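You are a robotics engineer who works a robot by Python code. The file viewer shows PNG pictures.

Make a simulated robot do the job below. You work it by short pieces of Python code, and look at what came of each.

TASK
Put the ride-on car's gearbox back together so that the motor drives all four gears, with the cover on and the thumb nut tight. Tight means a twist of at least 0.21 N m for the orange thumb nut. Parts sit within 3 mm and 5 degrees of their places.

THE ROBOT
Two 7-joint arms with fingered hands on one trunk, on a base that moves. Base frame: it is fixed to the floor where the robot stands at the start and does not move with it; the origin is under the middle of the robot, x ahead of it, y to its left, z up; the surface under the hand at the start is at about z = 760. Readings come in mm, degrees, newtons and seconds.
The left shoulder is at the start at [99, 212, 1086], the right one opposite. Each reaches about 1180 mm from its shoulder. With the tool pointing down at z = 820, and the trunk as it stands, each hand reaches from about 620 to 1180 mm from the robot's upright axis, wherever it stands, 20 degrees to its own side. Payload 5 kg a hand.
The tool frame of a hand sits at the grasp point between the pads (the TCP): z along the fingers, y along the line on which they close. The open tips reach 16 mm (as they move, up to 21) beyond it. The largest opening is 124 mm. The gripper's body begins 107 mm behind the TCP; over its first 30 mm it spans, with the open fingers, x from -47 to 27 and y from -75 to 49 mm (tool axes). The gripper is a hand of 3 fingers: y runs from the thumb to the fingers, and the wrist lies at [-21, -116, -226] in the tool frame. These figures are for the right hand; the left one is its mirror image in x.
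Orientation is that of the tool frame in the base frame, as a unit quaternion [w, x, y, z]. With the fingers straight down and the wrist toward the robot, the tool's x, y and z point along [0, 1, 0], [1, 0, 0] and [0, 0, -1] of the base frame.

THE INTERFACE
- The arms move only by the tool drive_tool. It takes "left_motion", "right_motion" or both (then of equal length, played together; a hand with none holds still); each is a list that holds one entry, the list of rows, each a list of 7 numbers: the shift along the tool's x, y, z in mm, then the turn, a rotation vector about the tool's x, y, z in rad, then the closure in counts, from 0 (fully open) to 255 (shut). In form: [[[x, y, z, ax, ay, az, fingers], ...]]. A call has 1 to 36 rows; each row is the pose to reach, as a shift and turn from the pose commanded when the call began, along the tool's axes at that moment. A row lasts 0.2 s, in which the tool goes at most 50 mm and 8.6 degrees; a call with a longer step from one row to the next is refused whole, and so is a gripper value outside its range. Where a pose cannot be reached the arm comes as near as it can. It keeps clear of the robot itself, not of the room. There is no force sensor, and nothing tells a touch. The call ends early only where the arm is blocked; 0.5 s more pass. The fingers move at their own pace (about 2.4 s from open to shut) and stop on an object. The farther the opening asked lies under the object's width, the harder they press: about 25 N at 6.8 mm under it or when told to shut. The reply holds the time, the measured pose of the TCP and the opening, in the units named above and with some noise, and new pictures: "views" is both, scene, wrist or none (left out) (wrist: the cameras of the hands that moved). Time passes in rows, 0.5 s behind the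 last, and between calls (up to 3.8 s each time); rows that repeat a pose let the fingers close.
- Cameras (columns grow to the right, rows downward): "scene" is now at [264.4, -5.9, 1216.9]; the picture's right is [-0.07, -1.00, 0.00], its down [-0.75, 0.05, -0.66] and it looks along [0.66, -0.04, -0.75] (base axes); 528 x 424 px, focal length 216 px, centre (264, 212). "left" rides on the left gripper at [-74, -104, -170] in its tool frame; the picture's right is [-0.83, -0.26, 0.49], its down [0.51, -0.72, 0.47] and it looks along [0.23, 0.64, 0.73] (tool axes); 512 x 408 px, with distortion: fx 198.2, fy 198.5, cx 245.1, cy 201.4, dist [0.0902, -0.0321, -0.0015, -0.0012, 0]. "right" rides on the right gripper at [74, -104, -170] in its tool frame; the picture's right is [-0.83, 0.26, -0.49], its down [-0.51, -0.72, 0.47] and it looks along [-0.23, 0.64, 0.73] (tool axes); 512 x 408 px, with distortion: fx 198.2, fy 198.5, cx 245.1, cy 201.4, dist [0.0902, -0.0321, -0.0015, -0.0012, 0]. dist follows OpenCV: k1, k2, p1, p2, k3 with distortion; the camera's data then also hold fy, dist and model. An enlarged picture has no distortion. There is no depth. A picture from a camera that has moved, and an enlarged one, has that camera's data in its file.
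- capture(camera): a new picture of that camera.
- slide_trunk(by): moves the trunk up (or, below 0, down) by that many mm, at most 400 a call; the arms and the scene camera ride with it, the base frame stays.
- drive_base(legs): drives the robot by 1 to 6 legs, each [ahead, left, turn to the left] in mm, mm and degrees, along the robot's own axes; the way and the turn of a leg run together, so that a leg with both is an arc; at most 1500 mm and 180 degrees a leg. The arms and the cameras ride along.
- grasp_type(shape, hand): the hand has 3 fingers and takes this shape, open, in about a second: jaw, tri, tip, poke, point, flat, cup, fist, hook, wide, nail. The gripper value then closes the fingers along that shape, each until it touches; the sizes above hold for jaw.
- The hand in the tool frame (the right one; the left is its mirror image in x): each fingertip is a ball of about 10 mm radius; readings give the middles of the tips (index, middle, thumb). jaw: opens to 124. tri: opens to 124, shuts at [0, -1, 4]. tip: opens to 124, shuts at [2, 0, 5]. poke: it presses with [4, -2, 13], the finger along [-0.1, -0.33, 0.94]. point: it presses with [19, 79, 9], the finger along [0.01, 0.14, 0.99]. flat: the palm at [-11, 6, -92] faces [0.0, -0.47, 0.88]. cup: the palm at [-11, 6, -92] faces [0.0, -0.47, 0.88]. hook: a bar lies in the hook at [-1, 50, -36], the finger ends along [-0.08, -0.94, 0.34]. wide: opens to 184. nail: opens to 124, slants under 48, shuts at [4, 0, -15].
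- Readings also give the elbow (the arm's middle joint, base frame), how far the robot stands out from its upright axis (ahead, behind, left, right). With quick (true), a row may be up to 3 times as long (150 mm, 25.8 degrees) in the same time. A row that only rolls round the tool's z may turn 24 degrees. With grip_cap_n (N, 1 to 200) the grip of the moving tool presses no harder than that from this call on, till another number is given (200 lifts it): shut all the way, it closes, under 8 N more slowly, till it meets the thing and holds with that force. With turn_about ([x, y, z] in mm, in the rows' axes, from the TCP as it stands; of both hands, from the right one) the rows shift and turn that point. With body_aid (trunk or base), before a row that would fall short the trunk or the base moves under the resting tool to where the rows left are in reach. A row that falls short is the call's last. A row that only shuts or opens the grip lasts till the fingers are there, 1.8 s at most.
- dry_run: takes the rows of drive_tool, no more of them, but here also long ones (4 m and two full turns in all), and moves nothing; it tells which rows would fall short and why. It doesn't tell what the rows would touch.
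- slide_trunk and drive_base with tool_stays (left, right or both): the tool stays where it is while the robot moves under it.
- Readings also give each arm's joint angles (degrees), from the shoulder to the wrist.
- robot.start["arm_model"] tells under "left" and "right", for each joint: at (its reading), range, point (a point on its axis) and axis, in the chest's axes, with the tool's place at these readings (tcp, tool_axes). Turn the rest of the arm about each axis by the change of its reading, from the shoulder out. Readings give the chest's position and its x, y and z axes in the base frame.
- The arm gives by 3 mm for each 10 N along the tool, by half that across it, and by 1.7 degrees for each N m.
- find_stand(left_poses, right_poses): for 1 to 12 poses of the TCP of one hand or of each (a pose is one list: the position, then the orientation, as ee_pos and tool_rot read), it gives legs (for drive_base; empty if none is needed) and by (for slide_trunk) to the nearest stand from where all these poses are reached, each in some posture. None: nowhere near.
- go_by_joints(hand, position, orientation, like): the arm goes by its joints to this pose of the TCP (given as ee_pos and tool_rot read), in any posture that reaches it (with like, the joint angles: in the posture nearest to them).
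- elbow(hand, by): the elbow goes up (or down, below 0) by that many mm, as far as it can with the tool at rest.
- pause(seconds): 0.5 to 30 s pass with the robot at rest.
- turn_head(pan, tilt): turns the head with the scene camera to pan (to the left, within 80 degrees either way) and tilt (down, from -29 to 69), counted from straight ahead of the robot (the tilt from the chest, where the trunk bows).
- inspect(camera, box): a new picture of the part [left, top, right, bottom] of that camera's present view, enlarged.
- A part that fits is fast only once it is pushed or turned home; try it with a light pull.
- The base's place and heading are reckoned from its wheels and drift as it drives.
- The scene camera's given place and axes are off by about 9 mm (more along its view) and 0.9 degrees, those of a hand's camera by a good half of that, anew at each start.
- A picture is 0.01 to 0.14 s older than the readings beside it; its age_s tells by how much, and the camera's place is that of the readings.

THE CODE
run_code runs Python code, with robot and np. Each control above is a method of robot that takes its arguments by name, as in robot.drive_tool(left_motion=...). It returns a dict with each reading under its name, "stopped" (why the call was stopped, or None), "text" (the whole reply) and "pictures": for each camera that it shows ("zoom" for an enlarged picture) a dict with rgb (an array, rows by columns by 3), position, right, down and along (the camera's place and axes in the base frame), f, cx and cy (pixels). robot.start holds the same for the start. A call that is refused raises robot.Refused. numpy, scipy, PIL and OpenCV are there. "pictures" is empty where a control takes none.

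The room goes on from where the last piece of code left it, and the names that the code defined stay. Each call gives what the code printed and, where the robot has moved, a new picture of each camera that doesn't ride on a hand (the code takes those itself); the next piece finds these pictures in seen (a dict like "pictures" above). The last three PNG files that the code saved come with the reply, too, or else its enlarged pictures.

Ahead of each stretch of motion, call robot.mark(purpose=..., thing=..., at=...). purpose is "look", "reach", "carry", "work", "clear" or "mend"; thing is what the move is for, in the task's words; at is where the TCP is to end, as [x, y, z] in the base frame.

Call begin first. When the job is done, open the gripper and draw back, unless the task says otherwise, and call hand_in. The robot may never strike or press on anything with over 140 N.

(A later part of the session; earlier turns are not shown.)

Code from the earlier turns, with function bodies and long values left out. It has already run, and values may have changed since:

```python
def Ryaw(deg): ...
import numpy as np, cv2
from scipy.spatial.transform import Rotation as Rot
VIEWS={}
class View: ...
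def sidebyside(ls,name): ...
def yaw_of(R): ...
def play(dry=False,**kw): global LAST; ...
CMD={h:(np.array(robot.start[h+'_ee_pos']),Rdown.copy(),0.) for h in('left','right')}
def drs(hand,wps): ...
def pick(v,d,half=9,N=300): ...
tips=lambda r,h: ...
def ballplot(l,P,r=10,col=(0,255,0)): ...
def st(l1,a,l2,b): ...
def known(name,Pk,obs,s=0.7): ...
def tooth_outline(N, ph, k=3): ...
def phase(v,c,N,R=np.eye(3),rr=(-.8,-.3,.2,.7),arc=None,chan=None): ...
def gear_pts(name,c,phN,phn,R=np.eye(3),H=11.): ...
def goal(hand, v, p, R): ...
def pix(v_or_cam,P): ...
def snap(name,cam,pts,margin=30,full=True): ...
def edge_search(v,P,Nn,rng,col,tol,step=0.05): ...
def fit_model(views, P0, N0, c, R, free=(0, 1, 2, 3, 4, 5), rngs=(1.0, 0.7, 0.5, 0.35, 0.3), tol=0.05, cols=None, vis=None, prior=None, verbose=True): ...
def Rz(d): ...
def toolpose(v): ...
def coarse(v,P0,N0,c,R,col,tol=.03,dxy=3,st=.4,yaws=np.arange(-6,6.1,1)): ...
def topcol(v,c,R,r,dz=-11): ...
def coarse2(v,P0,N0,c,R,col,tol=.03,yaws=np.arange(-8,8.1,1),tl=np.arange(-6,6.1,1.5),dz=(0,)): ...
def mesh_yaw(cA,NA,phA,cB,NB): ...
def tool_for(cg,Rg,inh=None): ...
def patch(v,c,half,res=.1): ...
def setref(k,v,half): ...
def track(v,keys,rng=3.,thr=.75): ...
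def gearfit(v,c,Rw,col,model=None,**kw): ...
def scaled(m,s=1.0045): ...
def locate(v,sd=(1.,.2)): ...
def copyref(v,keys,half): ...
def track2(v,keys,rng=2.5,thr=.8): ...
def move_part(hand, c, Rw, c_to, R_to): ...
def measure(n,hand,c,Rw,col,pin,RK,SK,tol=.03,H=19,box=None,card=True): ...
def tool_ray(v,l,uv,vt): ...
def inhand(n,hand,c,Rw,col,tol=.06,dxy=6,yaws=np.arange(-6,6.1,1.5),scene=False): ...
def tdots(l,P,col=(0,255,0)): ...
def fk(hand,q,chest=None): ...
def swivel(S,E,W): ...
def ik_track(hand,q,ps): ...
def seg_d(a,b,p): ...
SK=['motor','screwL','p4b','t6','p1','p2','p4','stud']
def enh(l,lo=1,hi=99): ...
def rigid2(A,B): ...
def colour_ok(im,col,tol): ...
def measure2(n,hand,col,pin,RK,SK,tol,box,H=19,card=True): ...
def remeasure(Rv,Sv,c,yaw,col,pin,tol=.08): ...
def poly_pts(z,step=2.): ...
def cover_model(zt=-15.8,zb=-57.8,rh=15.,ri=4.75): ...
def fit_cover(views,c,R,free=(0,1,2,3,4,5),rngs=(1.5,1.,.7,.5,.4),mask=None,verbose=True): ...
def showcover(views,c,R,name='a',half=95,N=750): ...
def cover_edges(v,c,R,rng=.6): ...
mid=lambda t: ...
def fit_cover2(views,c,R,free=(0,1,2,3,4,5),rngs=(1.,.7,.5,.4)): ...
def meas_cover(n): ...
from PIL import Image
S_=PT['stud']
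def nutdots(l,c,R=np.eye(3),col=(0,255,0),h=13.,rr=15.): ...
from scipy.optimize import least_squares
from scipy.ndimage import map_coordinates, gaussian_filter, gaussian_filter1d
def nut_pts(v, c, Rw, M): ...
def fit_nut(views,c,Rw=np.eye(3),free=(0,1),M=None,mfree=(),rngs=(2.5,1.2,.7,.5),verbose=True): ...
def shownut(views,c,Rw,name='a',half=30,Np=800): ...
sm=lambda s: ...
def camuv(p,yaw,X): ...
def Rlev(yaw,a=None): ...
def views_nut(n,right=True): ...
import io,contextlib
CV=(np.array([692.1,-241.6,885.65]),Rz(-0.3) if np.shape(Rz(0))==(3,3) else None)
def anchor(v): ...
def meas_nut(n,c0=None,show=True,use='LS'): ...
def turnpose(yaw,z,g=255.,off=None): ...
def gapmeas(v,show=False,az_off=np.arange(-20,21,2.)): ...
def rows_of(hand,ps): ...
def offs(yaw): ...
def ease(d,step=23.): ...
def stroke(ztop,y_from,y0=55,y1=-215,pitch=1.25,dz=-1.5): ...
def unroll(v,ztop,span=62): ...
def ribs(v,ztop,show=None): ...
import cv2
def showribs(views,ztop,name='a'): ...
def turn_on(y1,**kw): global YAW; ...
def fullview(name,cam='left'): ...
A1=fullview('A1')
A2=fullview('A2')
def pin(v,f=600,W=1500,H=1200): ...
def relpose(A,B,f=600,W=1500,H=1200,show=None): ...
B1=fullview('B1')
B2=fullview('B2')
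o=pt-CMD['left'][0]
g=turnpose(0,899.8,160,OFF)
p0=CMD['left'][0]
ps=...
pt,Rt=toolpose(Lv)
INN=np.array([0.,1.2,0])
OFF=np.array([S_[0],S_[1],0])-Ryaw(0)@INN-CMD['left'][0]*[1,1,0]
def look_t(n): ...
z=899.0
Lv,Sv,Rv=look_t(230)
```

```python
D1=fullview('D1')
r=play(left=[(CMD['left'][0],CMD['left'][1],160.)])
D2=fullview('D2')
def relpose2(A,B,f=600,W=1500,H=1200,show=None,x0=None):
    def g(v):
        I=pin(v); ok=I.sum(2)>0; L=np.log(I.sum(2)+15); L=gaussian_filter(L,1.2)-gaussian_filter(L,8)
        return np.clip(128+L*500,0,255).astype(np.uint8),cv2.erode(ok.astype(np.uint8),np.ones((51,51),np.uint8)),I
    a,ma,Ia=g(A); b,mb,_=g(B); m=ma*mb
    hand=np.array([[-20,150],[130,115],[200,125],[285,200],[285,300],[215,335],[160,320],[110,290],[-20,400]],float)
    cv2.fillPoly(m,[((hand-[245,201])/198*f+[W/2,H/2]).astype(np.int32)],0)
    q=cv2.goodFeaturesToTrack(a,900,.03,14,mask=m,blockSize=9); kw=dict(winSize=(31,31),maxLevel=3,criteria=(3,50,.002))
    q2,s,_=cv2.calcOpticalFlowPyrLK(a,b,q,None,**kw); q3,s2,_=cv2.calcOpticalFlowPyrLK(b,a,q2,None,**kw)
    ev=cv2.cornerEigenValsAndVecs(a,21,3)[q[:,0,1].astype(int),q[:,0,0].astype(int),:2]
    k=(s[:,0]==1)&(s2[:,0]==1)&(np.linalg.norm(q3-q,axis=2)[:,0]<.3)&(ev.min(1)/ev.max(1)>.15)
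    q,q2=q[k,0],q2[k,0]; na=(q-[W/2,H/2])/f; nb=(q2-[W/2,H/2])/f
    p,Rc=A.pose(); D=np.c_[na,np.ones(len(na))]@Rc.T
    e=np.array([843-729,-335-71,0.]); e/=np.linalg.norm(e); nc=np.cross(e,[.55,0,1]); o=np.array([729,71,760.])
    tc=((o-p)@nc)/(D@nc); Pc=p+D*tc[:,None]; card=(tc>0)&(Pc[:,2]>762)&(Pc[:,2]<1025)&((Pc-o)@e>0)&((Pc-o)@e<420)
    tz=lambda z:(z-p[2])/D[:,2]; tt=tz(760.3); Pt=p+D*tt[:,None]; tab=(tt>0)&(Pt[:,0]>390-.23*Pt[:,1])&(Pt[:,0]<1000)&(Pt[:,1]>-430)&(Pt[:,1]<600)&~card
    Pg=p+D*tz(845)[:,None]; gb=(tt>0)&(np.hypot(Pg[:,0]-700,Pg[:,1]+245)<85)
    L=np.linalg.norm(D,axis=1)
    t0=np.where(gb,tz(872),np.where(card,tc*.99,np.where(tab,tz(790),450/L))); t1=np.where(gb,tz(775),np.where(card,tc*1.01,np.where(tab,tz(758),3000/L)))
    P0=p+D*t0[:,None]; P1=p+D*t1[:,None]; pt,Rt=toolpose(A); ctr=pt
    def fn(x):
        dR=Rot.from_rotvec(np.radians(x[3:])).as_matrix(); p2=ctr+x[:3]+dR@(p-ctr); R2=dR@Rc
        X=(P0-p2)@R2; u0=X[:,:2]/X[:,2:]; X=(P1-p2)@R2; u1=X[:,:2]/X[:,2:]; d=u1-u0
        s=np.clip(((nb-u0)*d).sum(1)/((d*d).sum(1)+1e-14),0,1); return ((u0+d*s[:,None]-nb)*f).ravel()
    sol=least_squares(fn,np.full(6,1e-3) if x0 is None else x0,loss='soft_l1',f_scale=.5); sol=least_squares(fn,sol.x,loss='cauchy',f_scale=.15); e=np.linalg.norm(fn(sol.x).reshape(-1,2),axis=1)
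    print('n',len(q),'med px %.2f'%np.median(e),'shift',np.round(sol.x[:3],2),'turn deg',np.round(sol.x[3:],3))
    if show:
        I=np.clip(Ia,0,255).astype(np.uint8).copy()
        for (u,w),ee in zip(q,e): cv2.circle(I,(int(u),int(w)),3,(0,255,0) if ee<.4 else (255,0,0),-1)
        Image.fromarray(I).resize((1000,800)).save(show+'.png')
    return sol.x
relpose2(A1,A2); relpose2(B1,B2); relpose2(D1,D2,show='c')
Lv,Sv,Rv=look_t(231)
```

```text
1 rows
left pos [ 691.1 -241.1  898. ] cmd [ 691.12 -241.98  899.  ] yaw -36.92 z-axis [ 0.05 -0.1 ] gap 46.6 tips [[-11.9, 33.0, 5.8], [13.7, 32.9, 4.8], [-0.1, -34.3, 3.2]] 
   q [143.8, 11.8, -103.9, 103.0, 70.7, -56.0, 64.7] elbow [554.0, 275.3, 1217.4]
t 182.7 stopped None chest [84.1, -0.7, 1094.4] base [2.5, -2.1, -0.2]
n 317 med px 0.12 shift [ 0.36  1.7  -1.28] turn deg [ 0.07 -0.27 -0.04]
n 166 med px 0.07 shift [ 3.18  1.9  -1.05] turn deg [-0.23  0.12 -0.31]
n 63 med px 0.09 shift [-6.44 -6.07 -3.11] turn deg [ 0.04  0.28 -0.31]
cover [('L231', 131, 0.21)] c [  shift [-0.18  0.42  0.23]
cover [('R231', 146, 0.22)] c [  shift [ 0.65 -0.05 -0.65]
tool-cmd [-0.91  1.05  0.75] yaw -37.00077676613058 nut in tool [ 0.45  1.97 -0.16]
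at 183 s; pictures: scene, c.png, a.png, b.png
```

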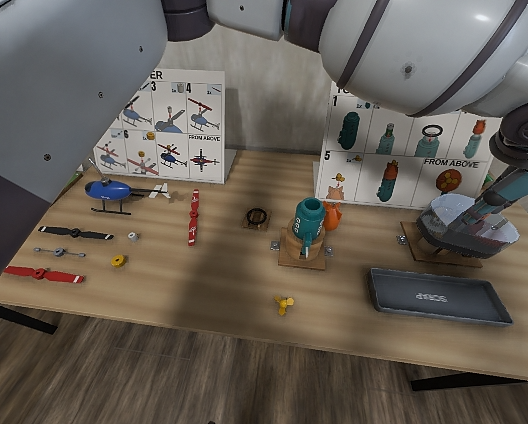

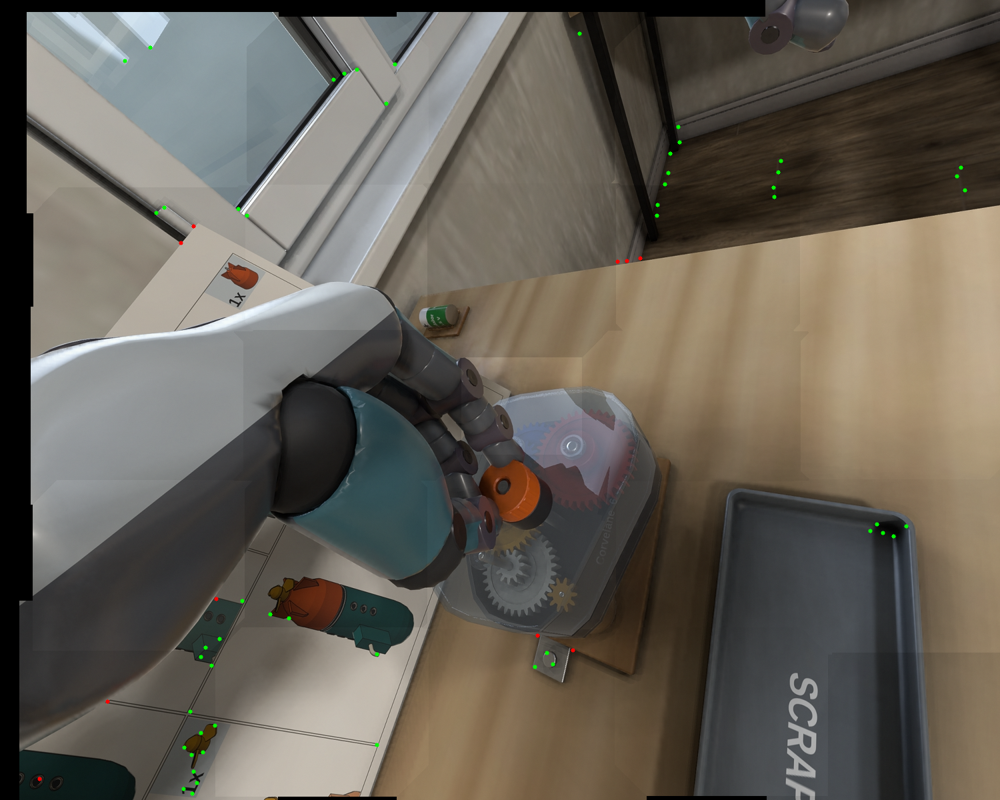

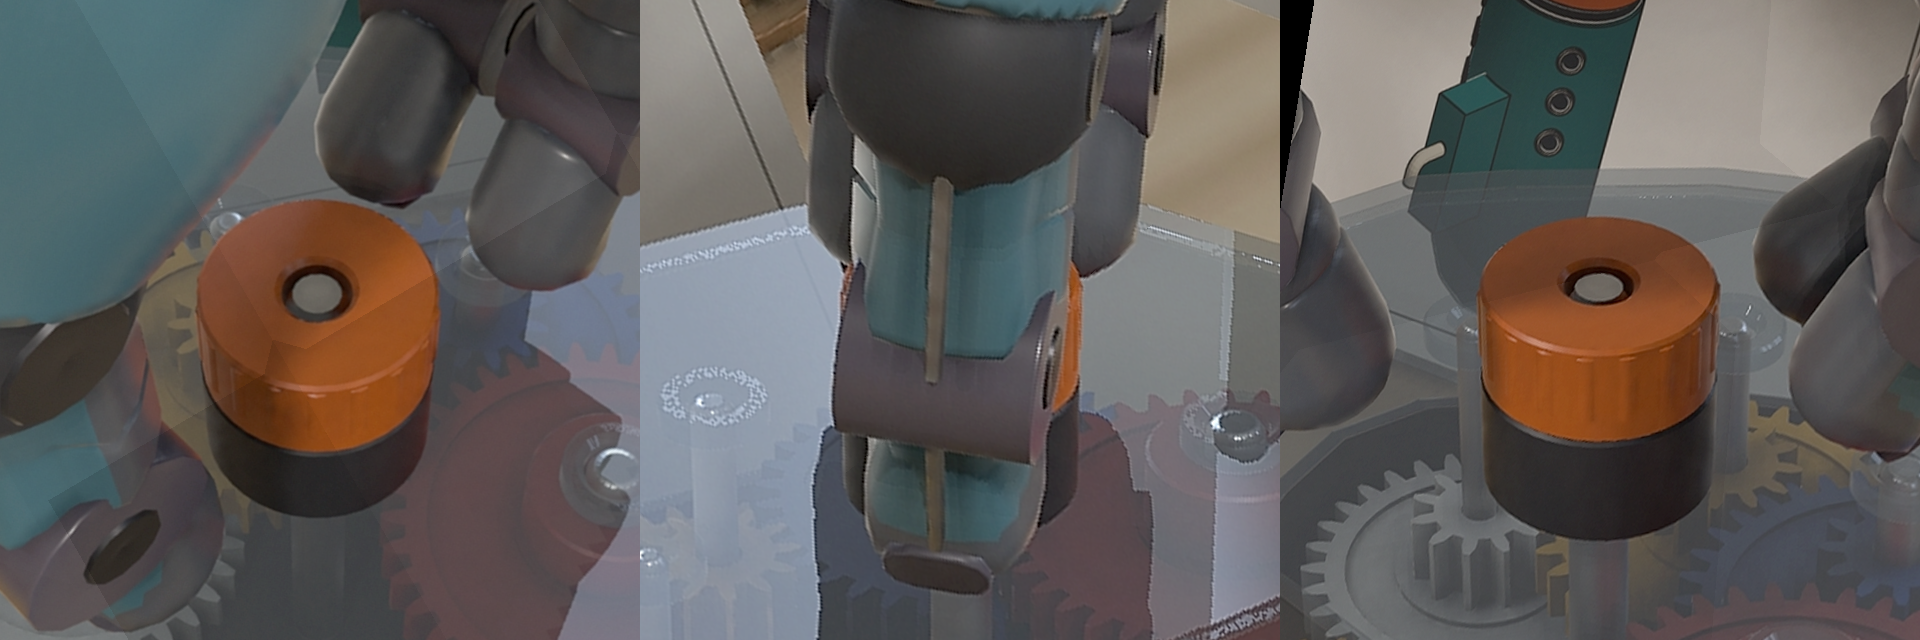

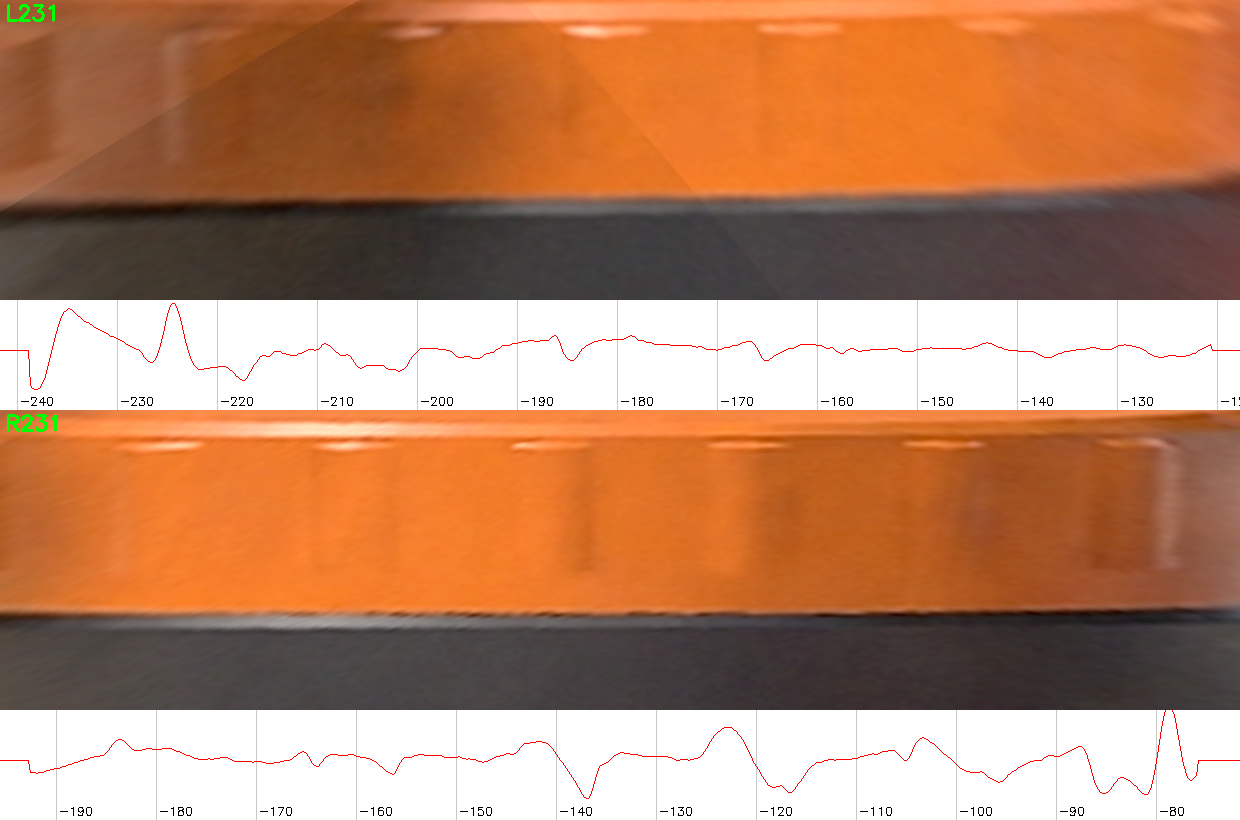

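```python
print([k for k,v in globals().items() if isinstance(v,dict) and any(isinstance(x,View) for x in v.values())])
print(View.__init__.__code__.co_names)
import gc
vs={o.name:o for o in gc.get_objects() if isinstance(o,View)}; print(sorted(k for k in vs if k[1:].isdigit() and int(k[1:])>=209), [k for k in vs if k[0] in 'ABCD'])
```

```text
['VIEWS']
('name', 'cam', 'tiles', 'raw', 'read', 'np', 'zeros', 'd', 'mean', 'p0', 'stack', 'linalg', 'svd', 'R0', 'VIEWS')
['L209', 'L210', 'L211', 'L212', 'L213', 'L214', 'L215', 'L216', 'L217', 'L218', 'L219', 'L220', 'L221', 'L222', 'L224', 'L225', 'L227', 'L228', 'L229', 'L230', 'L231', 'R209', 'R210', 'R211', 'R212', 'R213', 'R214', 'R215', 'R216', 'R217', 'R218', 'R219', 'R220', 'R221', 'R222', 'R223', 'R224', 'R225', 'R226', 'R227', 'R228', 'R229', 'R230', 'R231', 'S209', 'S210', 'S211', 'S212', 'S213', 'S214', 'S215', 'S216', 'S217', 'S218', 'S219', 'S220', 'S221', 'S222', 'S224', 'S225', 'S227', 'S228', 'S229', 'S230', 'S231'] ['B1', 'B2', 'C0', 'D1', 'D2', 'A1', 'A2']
at 183 s; pictures: none, as the robot has not moved
```

```python
e_c=np.array([843-729,-335-71,0.]); e_c/=np.linalg.norm(e_c); up_c=np.array([.55,0,1.]); up_c-=e_c*(up_c@e_c); up_c/=np.linalg.norm(up_c)
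PL=[(np.array([660,-300,762.]),np.array([1.,0,0]),np.array([0,1.,0]),300,.5,6.),(np.array([500,-1100,0.]),np.array([1.,0,0]),np.array([0,1.,0]),900,2.,60.),(np.array([729,71,760.])+e_c*210+up_c*150,e_c,up_c,210,.4,4.),(np.array([700,-245,835.]),np.array([1.,0,0]),np.array([0,1.,0]),80,.3,25.)]
handpoly=np.array([[-20,150],[130,115],[200,125],[280,200],[280,300],[215,335],[160,320],[110,290],[-20,400]],np.float32)
def ortho(v,pl):
    c,ex,ey,h,res,_=pl; t=np.arange(-h,h,res); P=c+t[None,:,None]*ex+t[:,None,None]*ey; I=np.asarray(v.sample(P),np.float32); n=v.norm(P.reshape(-1,3)).reshape(P.shape[:2]+(2,))
    hm=np.zeros((408,512),np.uint8); cv2.fillPoly(hm,[handpoly.astype(np.int32)],1); uv=np.clip(np.nan_to_num(n*198+[245,201]),0,[511,407]).astype(int)
    p,Rc=v.pose(); ok=(I.sum(2)>0)&(hm[uv[...,1],uv[...,0]]==0)&((P-p)@Rc[:,2]>0); L=np.log(I.sum(2)+15); L=gaussian_filter(L,1.2)-gaussian_filter(L,7)
    return np.clip(128+L*500,0,255).astype(np.uint8),cv2.erode(ok.astype(np.uint8),np.ones((41,41),np.uint8)),t
def pairpose(A,B):
    NA=[];NB=[];PP=[];SD=[];NN=[]
    for pl in PL:
        a,ma,t=ortho(A,pl); b,mb,_=ortho(B,pl); m=ma*mb
        q=cv2.goodFeaturesToTrack(a,250,.02,12,mask=m,blockSize=9)
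        if q is None: continue
        kw=dict(winSize=(25,25),maxLevel=2,criteria=(3,50,.002)); q2,s,er=cv2.calcOpticalFlowPyrLK(a,b,q,None,**kw); q3,s2,_=cv2.calcOpticalFlowPyrLK(b,a,q2,None,**kw)
        ev=cv2.cornerEigenValsAndVecs(a,21,3)[q[:,0,1].astype(int),q[:,0,0].astype(int),:2]
        k=(s[:,0]==1)&(s2[:,0]==1)&(np.linalg.norm(q3-q,axis=2)[:,0]<.3)&(ev.min(1)/ev.max(1)>.12)&(np.linalg.norm(q2-q,axis=2)[:,0]<12)
        for u,w in zip(q[k,0],q2[k,0]):
            pa=cv2.getRectSubPix(a,(25,25),tuple(map(float,u))).astype(float); pb=cv2.getRectSubPix(b,(25,25),tuple(map(float,w))).astype(float)
            if np.corrcoef(pa.ravel(),pb.ravel())[0,1]<.85: continue
            c,ex,ey,h,res,sd=pl; X=c+(u[0]*res-h)*ex+(u[1]*res-h)*ey; Y=c+(w[0]*res-h)*ex+(w[1]*res-h)*ey
            PP.append(X); NB.append(B.norm(Y[None])[0]); SD.append(sd); NN.append(np.cross(ex,ey))
    PP,NB,SD,NN=map(np.array,(PP,NB,SD,NN)); pa,_=A.pose(); D=PP-pa; s=SD/np.abs((D*NN).sum(1)); P0=PP-D*s[:,None]; P1=PP+D*s[:,None]
    p,Rc=B.pose(); pt,Rt=toolpose(B)
    def fn(x):
        dR=Rot.from_rotvec(np.radians(x[3:])).as_matrix(); p2=pt+x[:3]+dR@(p-pt); R2=dR@Rc
        X=(P0-p2)@R2; u0=X[:,:2]/X[:,2:]; X=(P1-p2)@R2; u1=X[:,:2]/X[:,2:]; d=u1-u0
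        s=np.clip(((NB-u0)*d).sum(1)/((d*d).sum(1)+1e-14),0,1); r=(u0+d*s[:,None]-NB); return np.concatenate([(r*600).ravel(),x[:3]*.3])
    sol=least_squares(fn,np.full(6,1e-3),loss='soft_l1',f_scale=.5); sol=least_squares(fn,sol.x,loss='cauchy',f_scale=.2)
    e=np.linalg.norm(fn(sol.x)[:-3].reshape(-1,2),axis=1)
    return yaw_of(Rot.from_rotvec(np.radians(sol.x[3:])).as_matrix()@Rt),sol.x,[int((SD==pl[5]).sum()) for pl in PL],np.median(e)
ref=VIEWS['D2']; anchor(ref); yr=yaw_of(toolpose(ref)[1]); print('ref lag',yr+37)
for n,cy in [('L231',-37),('L212',-50),('L213',-50),('B2',-55),('L227',0),('C0',0),('L224',-33),('B1',-55),('L229',-22),('D1',-37)]:
    y,x,k,e=pairpose(ref,VIEWS[n]); print(n,'lag vs unloaded ref %.2f'%(y-cy-(yr+37)),np.round(x,2),k,'%.2f'%e)
```

```text
cover [('D2', 122, 0.24)] c [ 69 shift [-0.07  0.4   0.08]
ref lag -0.0007767661305777551
L231 lag vs unloaded ref -0.01 [ 0.11 -0.03 -0.18  0.01  0.01 -0.01] [45, 35, 1, 26] 0.16
L212 lag vs unloaded ref -0.23 [ 0.02  0.77 -0.05  0.17  0.01 -0.04] [18, 20, 0, 1] 0.09
L213 lag vs unloaded ref -0.12 [ 0.02  0.85 -0.18  0.01  0.05 -0.09] [18, 20, 0, 1] 0.16
B2 lag vs unloaded ref 0.13 [-0.01  0.2  -0.01 -0.04 -0.02 -0.14] [20, 66, 1, 2] 0.09
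L227 lag vs unloaded ref 0.74 [0.07 0.06 2.53 0.23 0.07 0.8 ] [3, 0, 0, 0] 0.01
C0 lag vs unloaded ref -0.76 [-1.04 -4.2  -2.16  0.44 -0.83 -0.72] [8, 10, 0, 0] 0.19
L224 lag vs unloaded ref 0.18 [ 0.16  0.06 -0.17 -0.03  0.09 -0.19] [22, 18, 0, 16] 0.83
B1 lag vs unloaded ref 0.45 [ 0.78  0.41  1.26 -0.06  0.05  0.03] [21, 76, 1, 2] 0.08
L229 lag vs unloaded ref 0.62 [ 1.    0.16  0.26 -0.08  0.45  0.2 ] [14, 2, 0, 1] 0.17
D1 lag vs unloaded ref 0.32 [-0.09 -1.23  0.58 -0.    0.04 -0.08] [24, 130, 19, 15] 0.06
at 183 s; pictures: none, as the robot has not moved
```

```python
robot.mark(purpose='mend',thing='orange thumb nut',at=[694.,-241.,880.])
pc,Rc,_=CMD['left']
INN=np.array([-3.8,-1.6,-17.65]); OFF=np.array([-.5,.9,0])
top=turnpose(-22,920,160,OFF)[0]
r=play(left=[(pc+(top-pc)*[s*s,s*s,s],Ryaw(y),160.) for s,y in ((.35,-33),(.75,-27),(1,-22))])
r=robot.grasp_type(shape='nail',hand='left'); LAST={k:v for k,v in r.items()}; print(r['left_fingertips'],r['left_finger_gap'],r['stopped'])
CMD['left']=(CMD['left'][0],CMD['left'][1],0.)
ps=[turnpose(-22,920,168,OFF)]+[turnpose(-22,z,168,OFF) for z in (912,900,889,882,879.8)]
r=play(left=ps)
Lv,Sv,Rv=look_t(232)
```

```text
3 rows
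left pos [ 694.5 -237.8  920.2] cmd [ 695.46 -239.74  920.  ] yaw -21.86 z-axis [0.06 0.32] gap 46.5 tips [[-11.9, 33.0, 5.8], [13.7, 32.9, 4.8], [-0.1, -34.3, 3.2]] 
   q [146.6, 9.3, -103.7, 102.6, 70.2, -65.2, 79.6] elbow [551.7, 255.2, 1239.9]
t 183.8 stopped None chest [83.7, -0.6, 1094.8] base [2.5, -2.1, -0.2]
[[-0.8, 70.3, 3.4], [12.5, -4.7, -55.6], [-0.1, -71.4, 2.9]] 120.9 None
6 rows
left pos [ 694.3 -238.9  876.1] cmd [ 695.46 -239.74  879.8 ] yaw -22.02 z-axis [0.22 0.29] gap 42.0 tips [[-3.4, 30.8, -14.6], [13.1, -4.3, -56.4], [-2.4, -31.9, -16.1]] 
   q [144.0, 8.7, -105.9, 103.1, 66.2, -64.1, 82.1] elbow [557.0, 248.9, 1218.2]
t 187.8 stopped None chest [84.2, -0.4, 1094.2] base [2.5, -2.1, -0.2]
cover [('L232', 118, 0.19)] c [  shift [-0.41 -0.71  0.2 ]
cover [('R232', 153, 0.2)] c [ 6 shift [ 0.59 -0.02 -0.51]
tool-cmd [-1.59  0.87 -0.79] yaw -22.06349938309801 nut in tool [ -3.28  -0.59 -20.9 ]
at 188 s; pictures: scene, a.png, b.png
```

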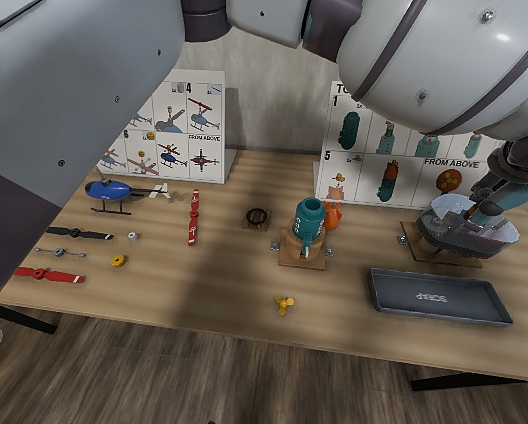

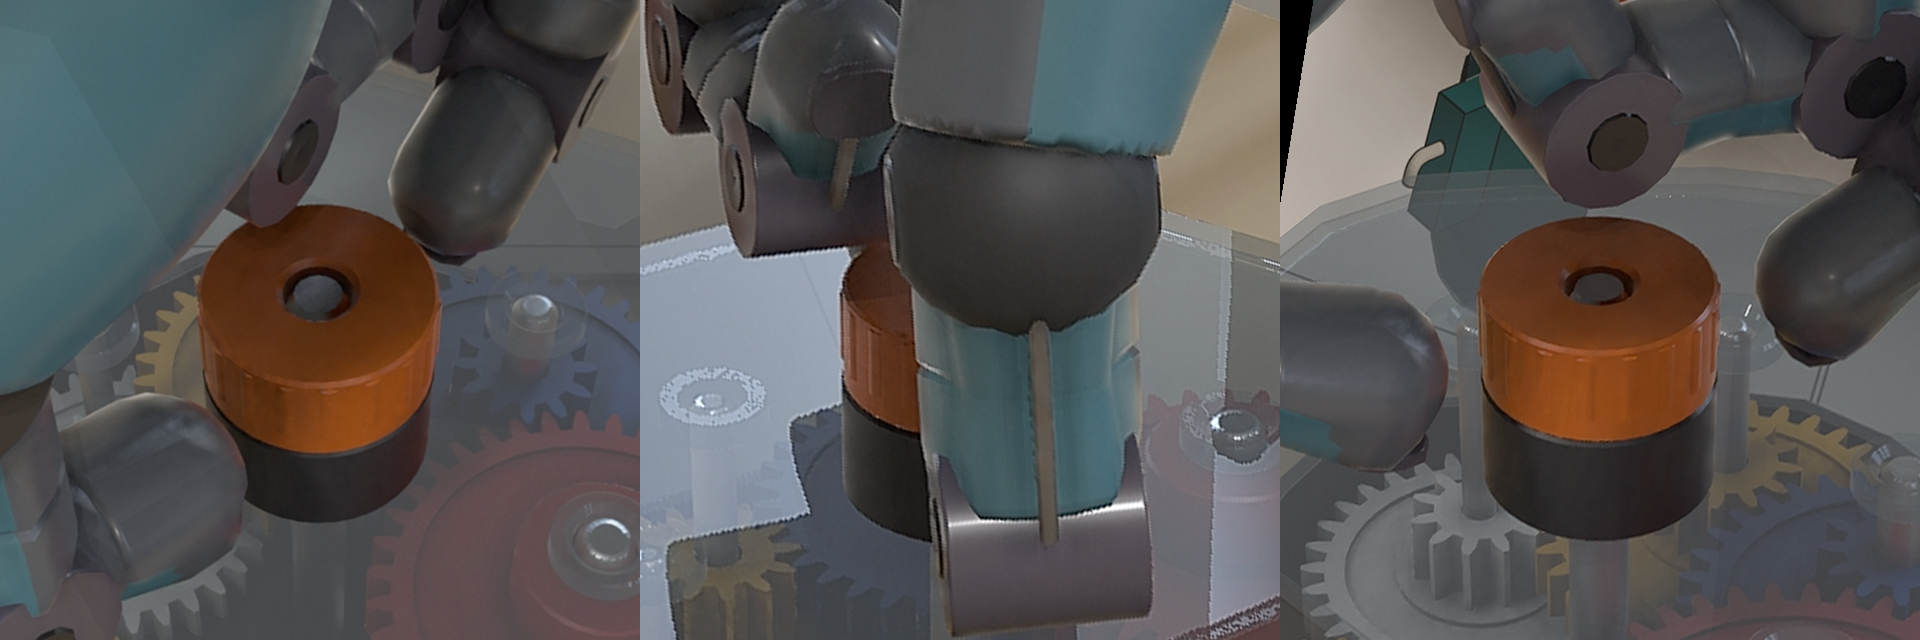

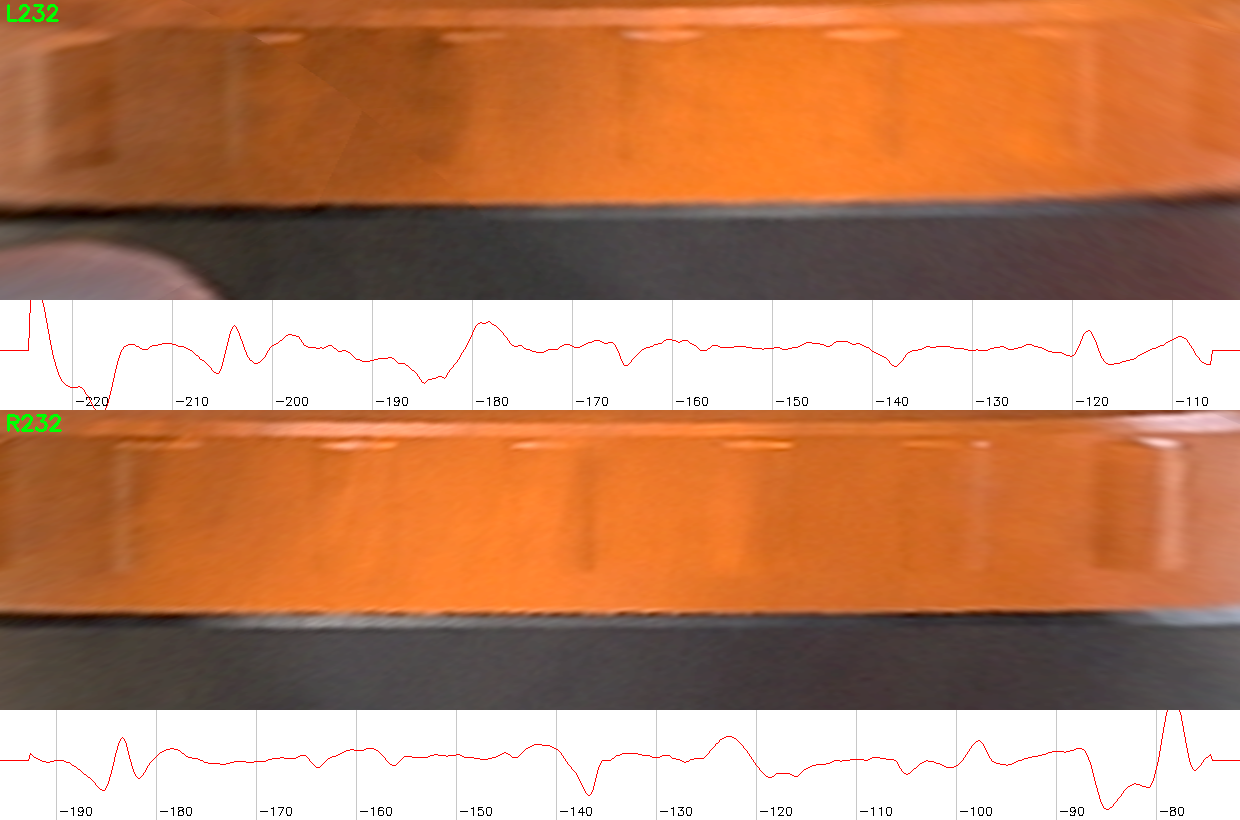

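```python
OFF=np.array([-1.4,.9,0]); ZG=880.4
ps=[turnpose(-22,ZG,190,OFF),turnpose(-22,ZG,255,OFF),turnpose(-22,ZG,255,OFF)]
r=play(left=ps,grip_cap_n=45); YAW=-22
Lv,Sv,Rv=look_t(233)
```

```text
3 rows
left pos [ 696.4 -235.8  878.1] cmd [ 696.36 -239.74  880.4 ] yaw -21.76 z-axis [ 0.1  -0.35] gap 18.4 tips [[-5.7, 16.8, -16.0], [12.7, -4.3, -65.9], [-2.6, -19.3, -18.6]] 
   q [143.9, 9.1, -105.8, 103.2, 65.9, -63.8, 82.3] elbow [557.0, 253.4, 1215.8]
t 189.7 stopped None chest [84.0, 0.9, 1094.2] base [2.5, -2.0, -0.2]
cover [('L233', 122, 0.24)] c [  shift [-0.57 -0.31  0.01]
cover [('R233', 154, 0.22)] c [  shift [-0.05 -0.26  0.56]
tool-cmd [-0.19  3.23 -1.41] yaw -21.757712124731814 nut in tool [ -6.52  -1.81 -20.88]
at 190 s; pictures: scene, a.png, b.png
```

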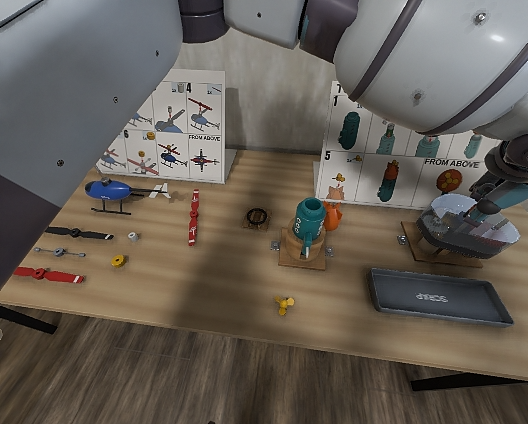

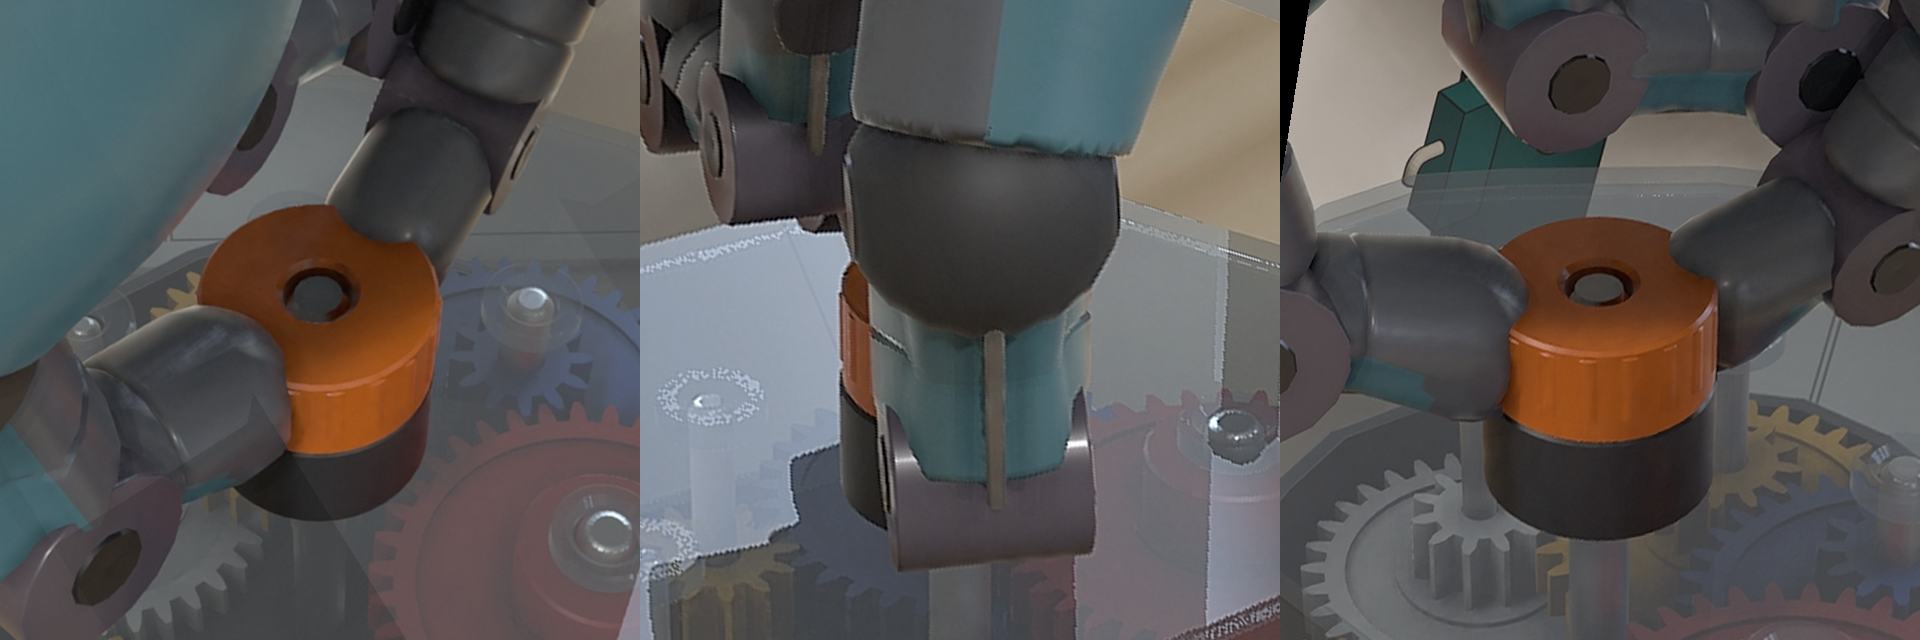

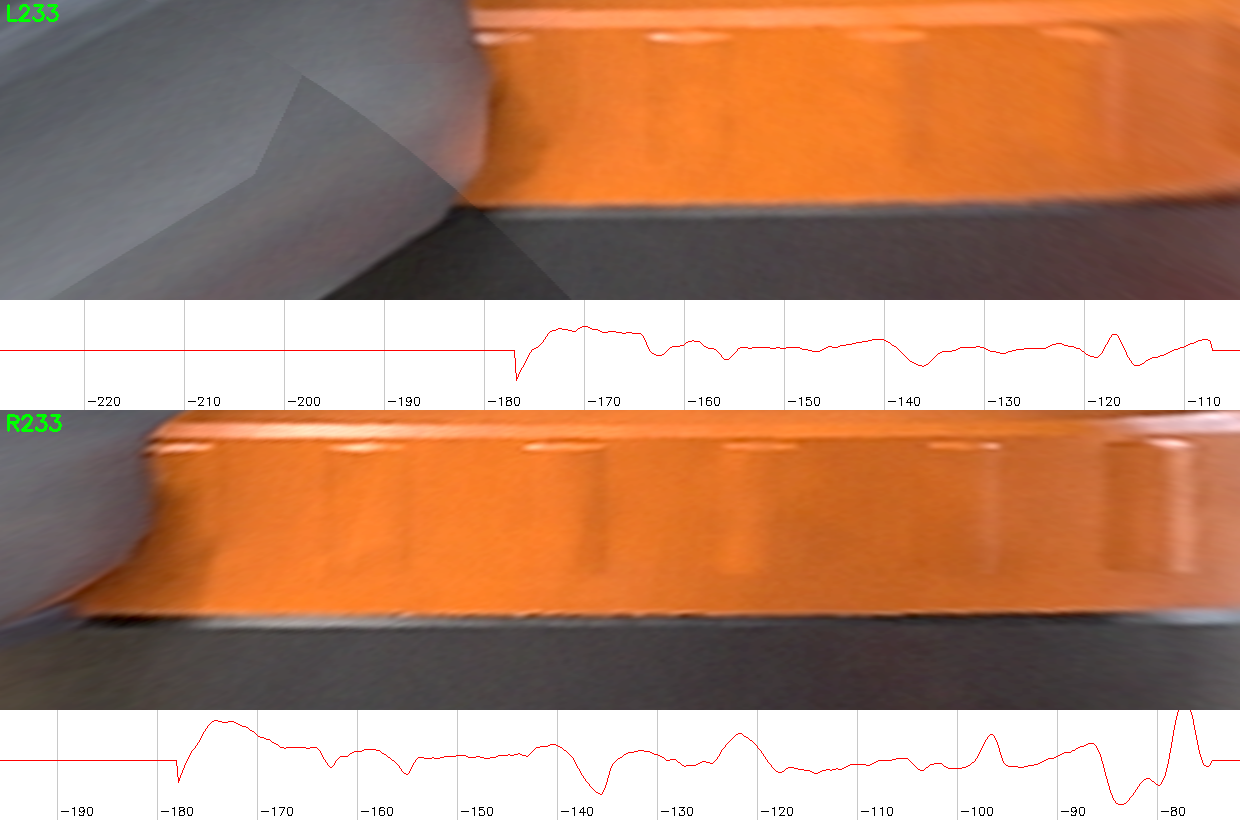

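```python
robot.mark(purpose='work',thing='orange thumb nut',at=[698.,-239.,880.])
ps=[]
for y,cx in ((-27,-5.2),(-33,-6.2),(-40,-6.8),(-46,-7.)):
    INN=np.array([cx,-1.6,-17.65]); ps.append(turnpose(y,ZG,255,OFF))
r=play(left=ps); YAW=-46
Lv,Sv,Rv=look_t(234)
E1=fullview('E1'); anchor(E1)
for n in ('D2','B2'):
    anchor(VIEWS[n]); y,x,k,e=pairpose(VIEWS[n],E1); print(n,'lag %.2f'%(y+46-(yaw_of(toolpose(VIEWS[n])[1])+dict(D2=37,B2=55)[n])),k,'%.2f'%e)
```

```text
4 rows
left pos [ 711.  -231.9  877.4] cmd [ 699.6  -238.95  880.4 ] yaw -45.33 z-axis [-0.71 -1.28] gap 0.9 tips [[-11.0, 7.1, -15.8], [13.3, -3.6, -71.2], [0.9, -5.3, -21.2]] 
   q [141.4, 13.9, -104.5, 100.5, 74.0, -49.1, 51.9] elbow [560.5, 291.3, 1194.5]
t 191.0 stopped None chest [87.7, 1.4, 1093.8] base [2.8, -2.1, -0.2]
cover [('L234', 121, 0.27)] c [  shift [-1.54 -0.9  -0.38]
cover [('R234', 133, 0.21)] c [  shift [-0.28 -1.69 -0.15]
tool-cmd [11.41  5.57 -1.13] yaw -45.27996860648157 nut in tool [-19.84  -7.26 -20.22]
cover [('E1', 120, 0.27)] c [ 69 shift [-1.56 -0.86 -0.25]
cover [('D2', 119, 0.19)] c [ 69 shift [-0.   -0.01  0.03]
D2 lag 0.75 [19, 78, 5, 0] 0.07
cover [('B2', 113, 0.29)] c [ 69 shift [-0.    0.03  0.02]
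B2 lag 0.61 [35, 67, 27, 1] 0.09
at 191 s; pictures: scene, a.png, b.png
```

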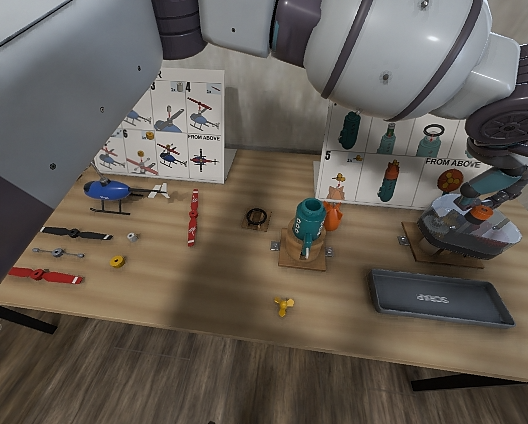

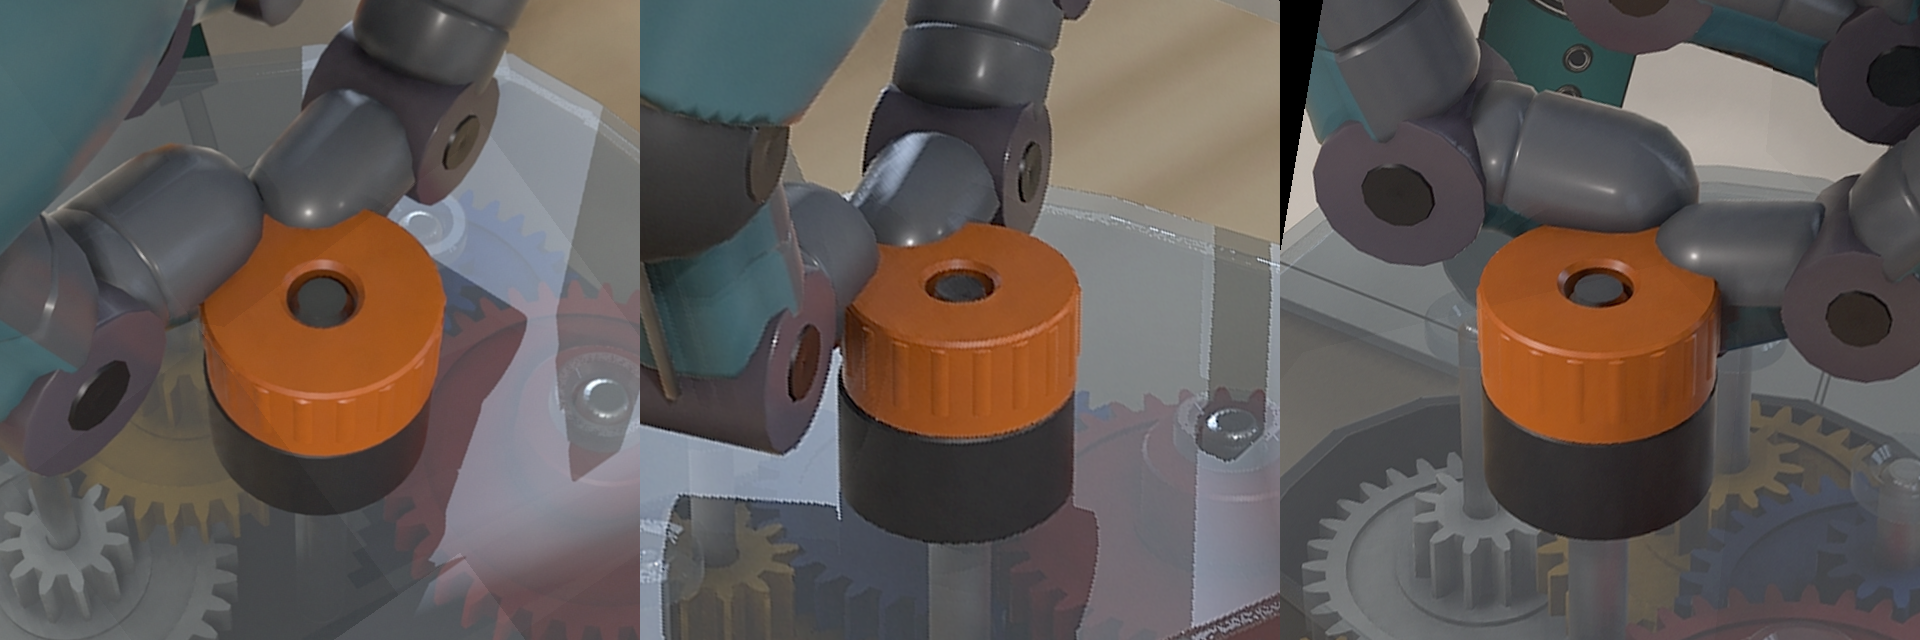

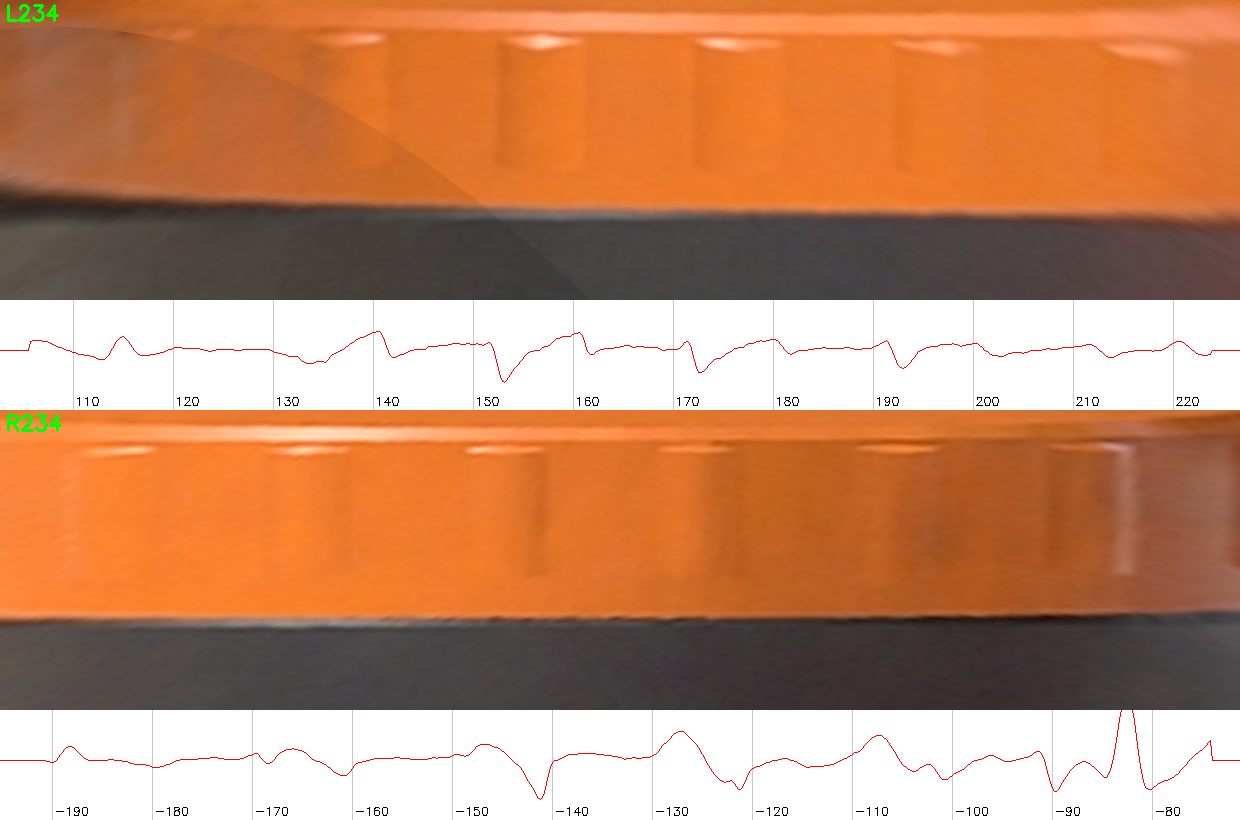

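```python
pc,Rc,_=CMD['left']
d=np.array([12.8,4.7,0]); d=d/np.linalg.norm(d)
robot.mark(purpose='mend',thing='orange thumb nut',at=[float(x) for x in pc+d*18+[0,0,25]])
ps=[(pc+d*7,Rc,255.),(pc+d*14,Rc,255.),(pc+d*18+[0,0,3],Rc,255.),(pc+d*19+[0,0,14],Rc,235.),(pc+d*19+[0,0,26],Rc,168.)]
r=play(left=ps,grip_cap_n=25)
Lv,Sv,Rv=look_t(235)
with contextlib.redirect_stdout(io.StringIO()):
    track2(Sv,SK,2.5,.7); locate(Sv,(.5,.06))
fit_cover2([Sv],*CV); fit_nut([Lv,Rv],np.array([S_[0],S_[1],899.9]),free=(0,1,2,3,4))
showribs([Lv,Sv,Rv],899.8,'b')
```

```text
5 rows
left pos [ 714.8 -231.7  907.6] cmd [ 717.44 -232.41  906.4 ] yaw -45.84 z-axis [-0.04  0.11] gap 41.0 tips [[-2.6, 30.8, -14.3], [12.4, -3.9, -56.3], [-3.2, -31.4, -16.3]] 
   q [142.7, 13.8, -103.1, 99.1, 77.4, -50.9, 48.1] elbow [555.7, 293.0, 1209.3]
t 193.2 stopped None chest [83.0, -0.9, 1096.0] base [2.5, -2.1, -0.2]
cover [('L235', 145, 0.27)] c [  shift [ 0.69 -0.67  0.42]
cover [('R235', 133, 0.29)] c [  shift [0.53 0.06 1.68]
tool-cmd [-2.29  0.69  2.73] yaw -46.020564910519155 nut in tool [-23.59  -8.77   9.28]
cover [('S235', 151, 0.13)] c [ 692.53 -241.7   885.45] off stud [  0.49   0.1  -32.18] rim z 828.3 tilt [-0.07 -0.1 ] yaw -0.06
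nut [ 691.5  -241.81  900.27] tilt [-0.43 -0.99] n 225 med 0.103 {}
at 193 s; pictures: scene, a.png, b.png
```

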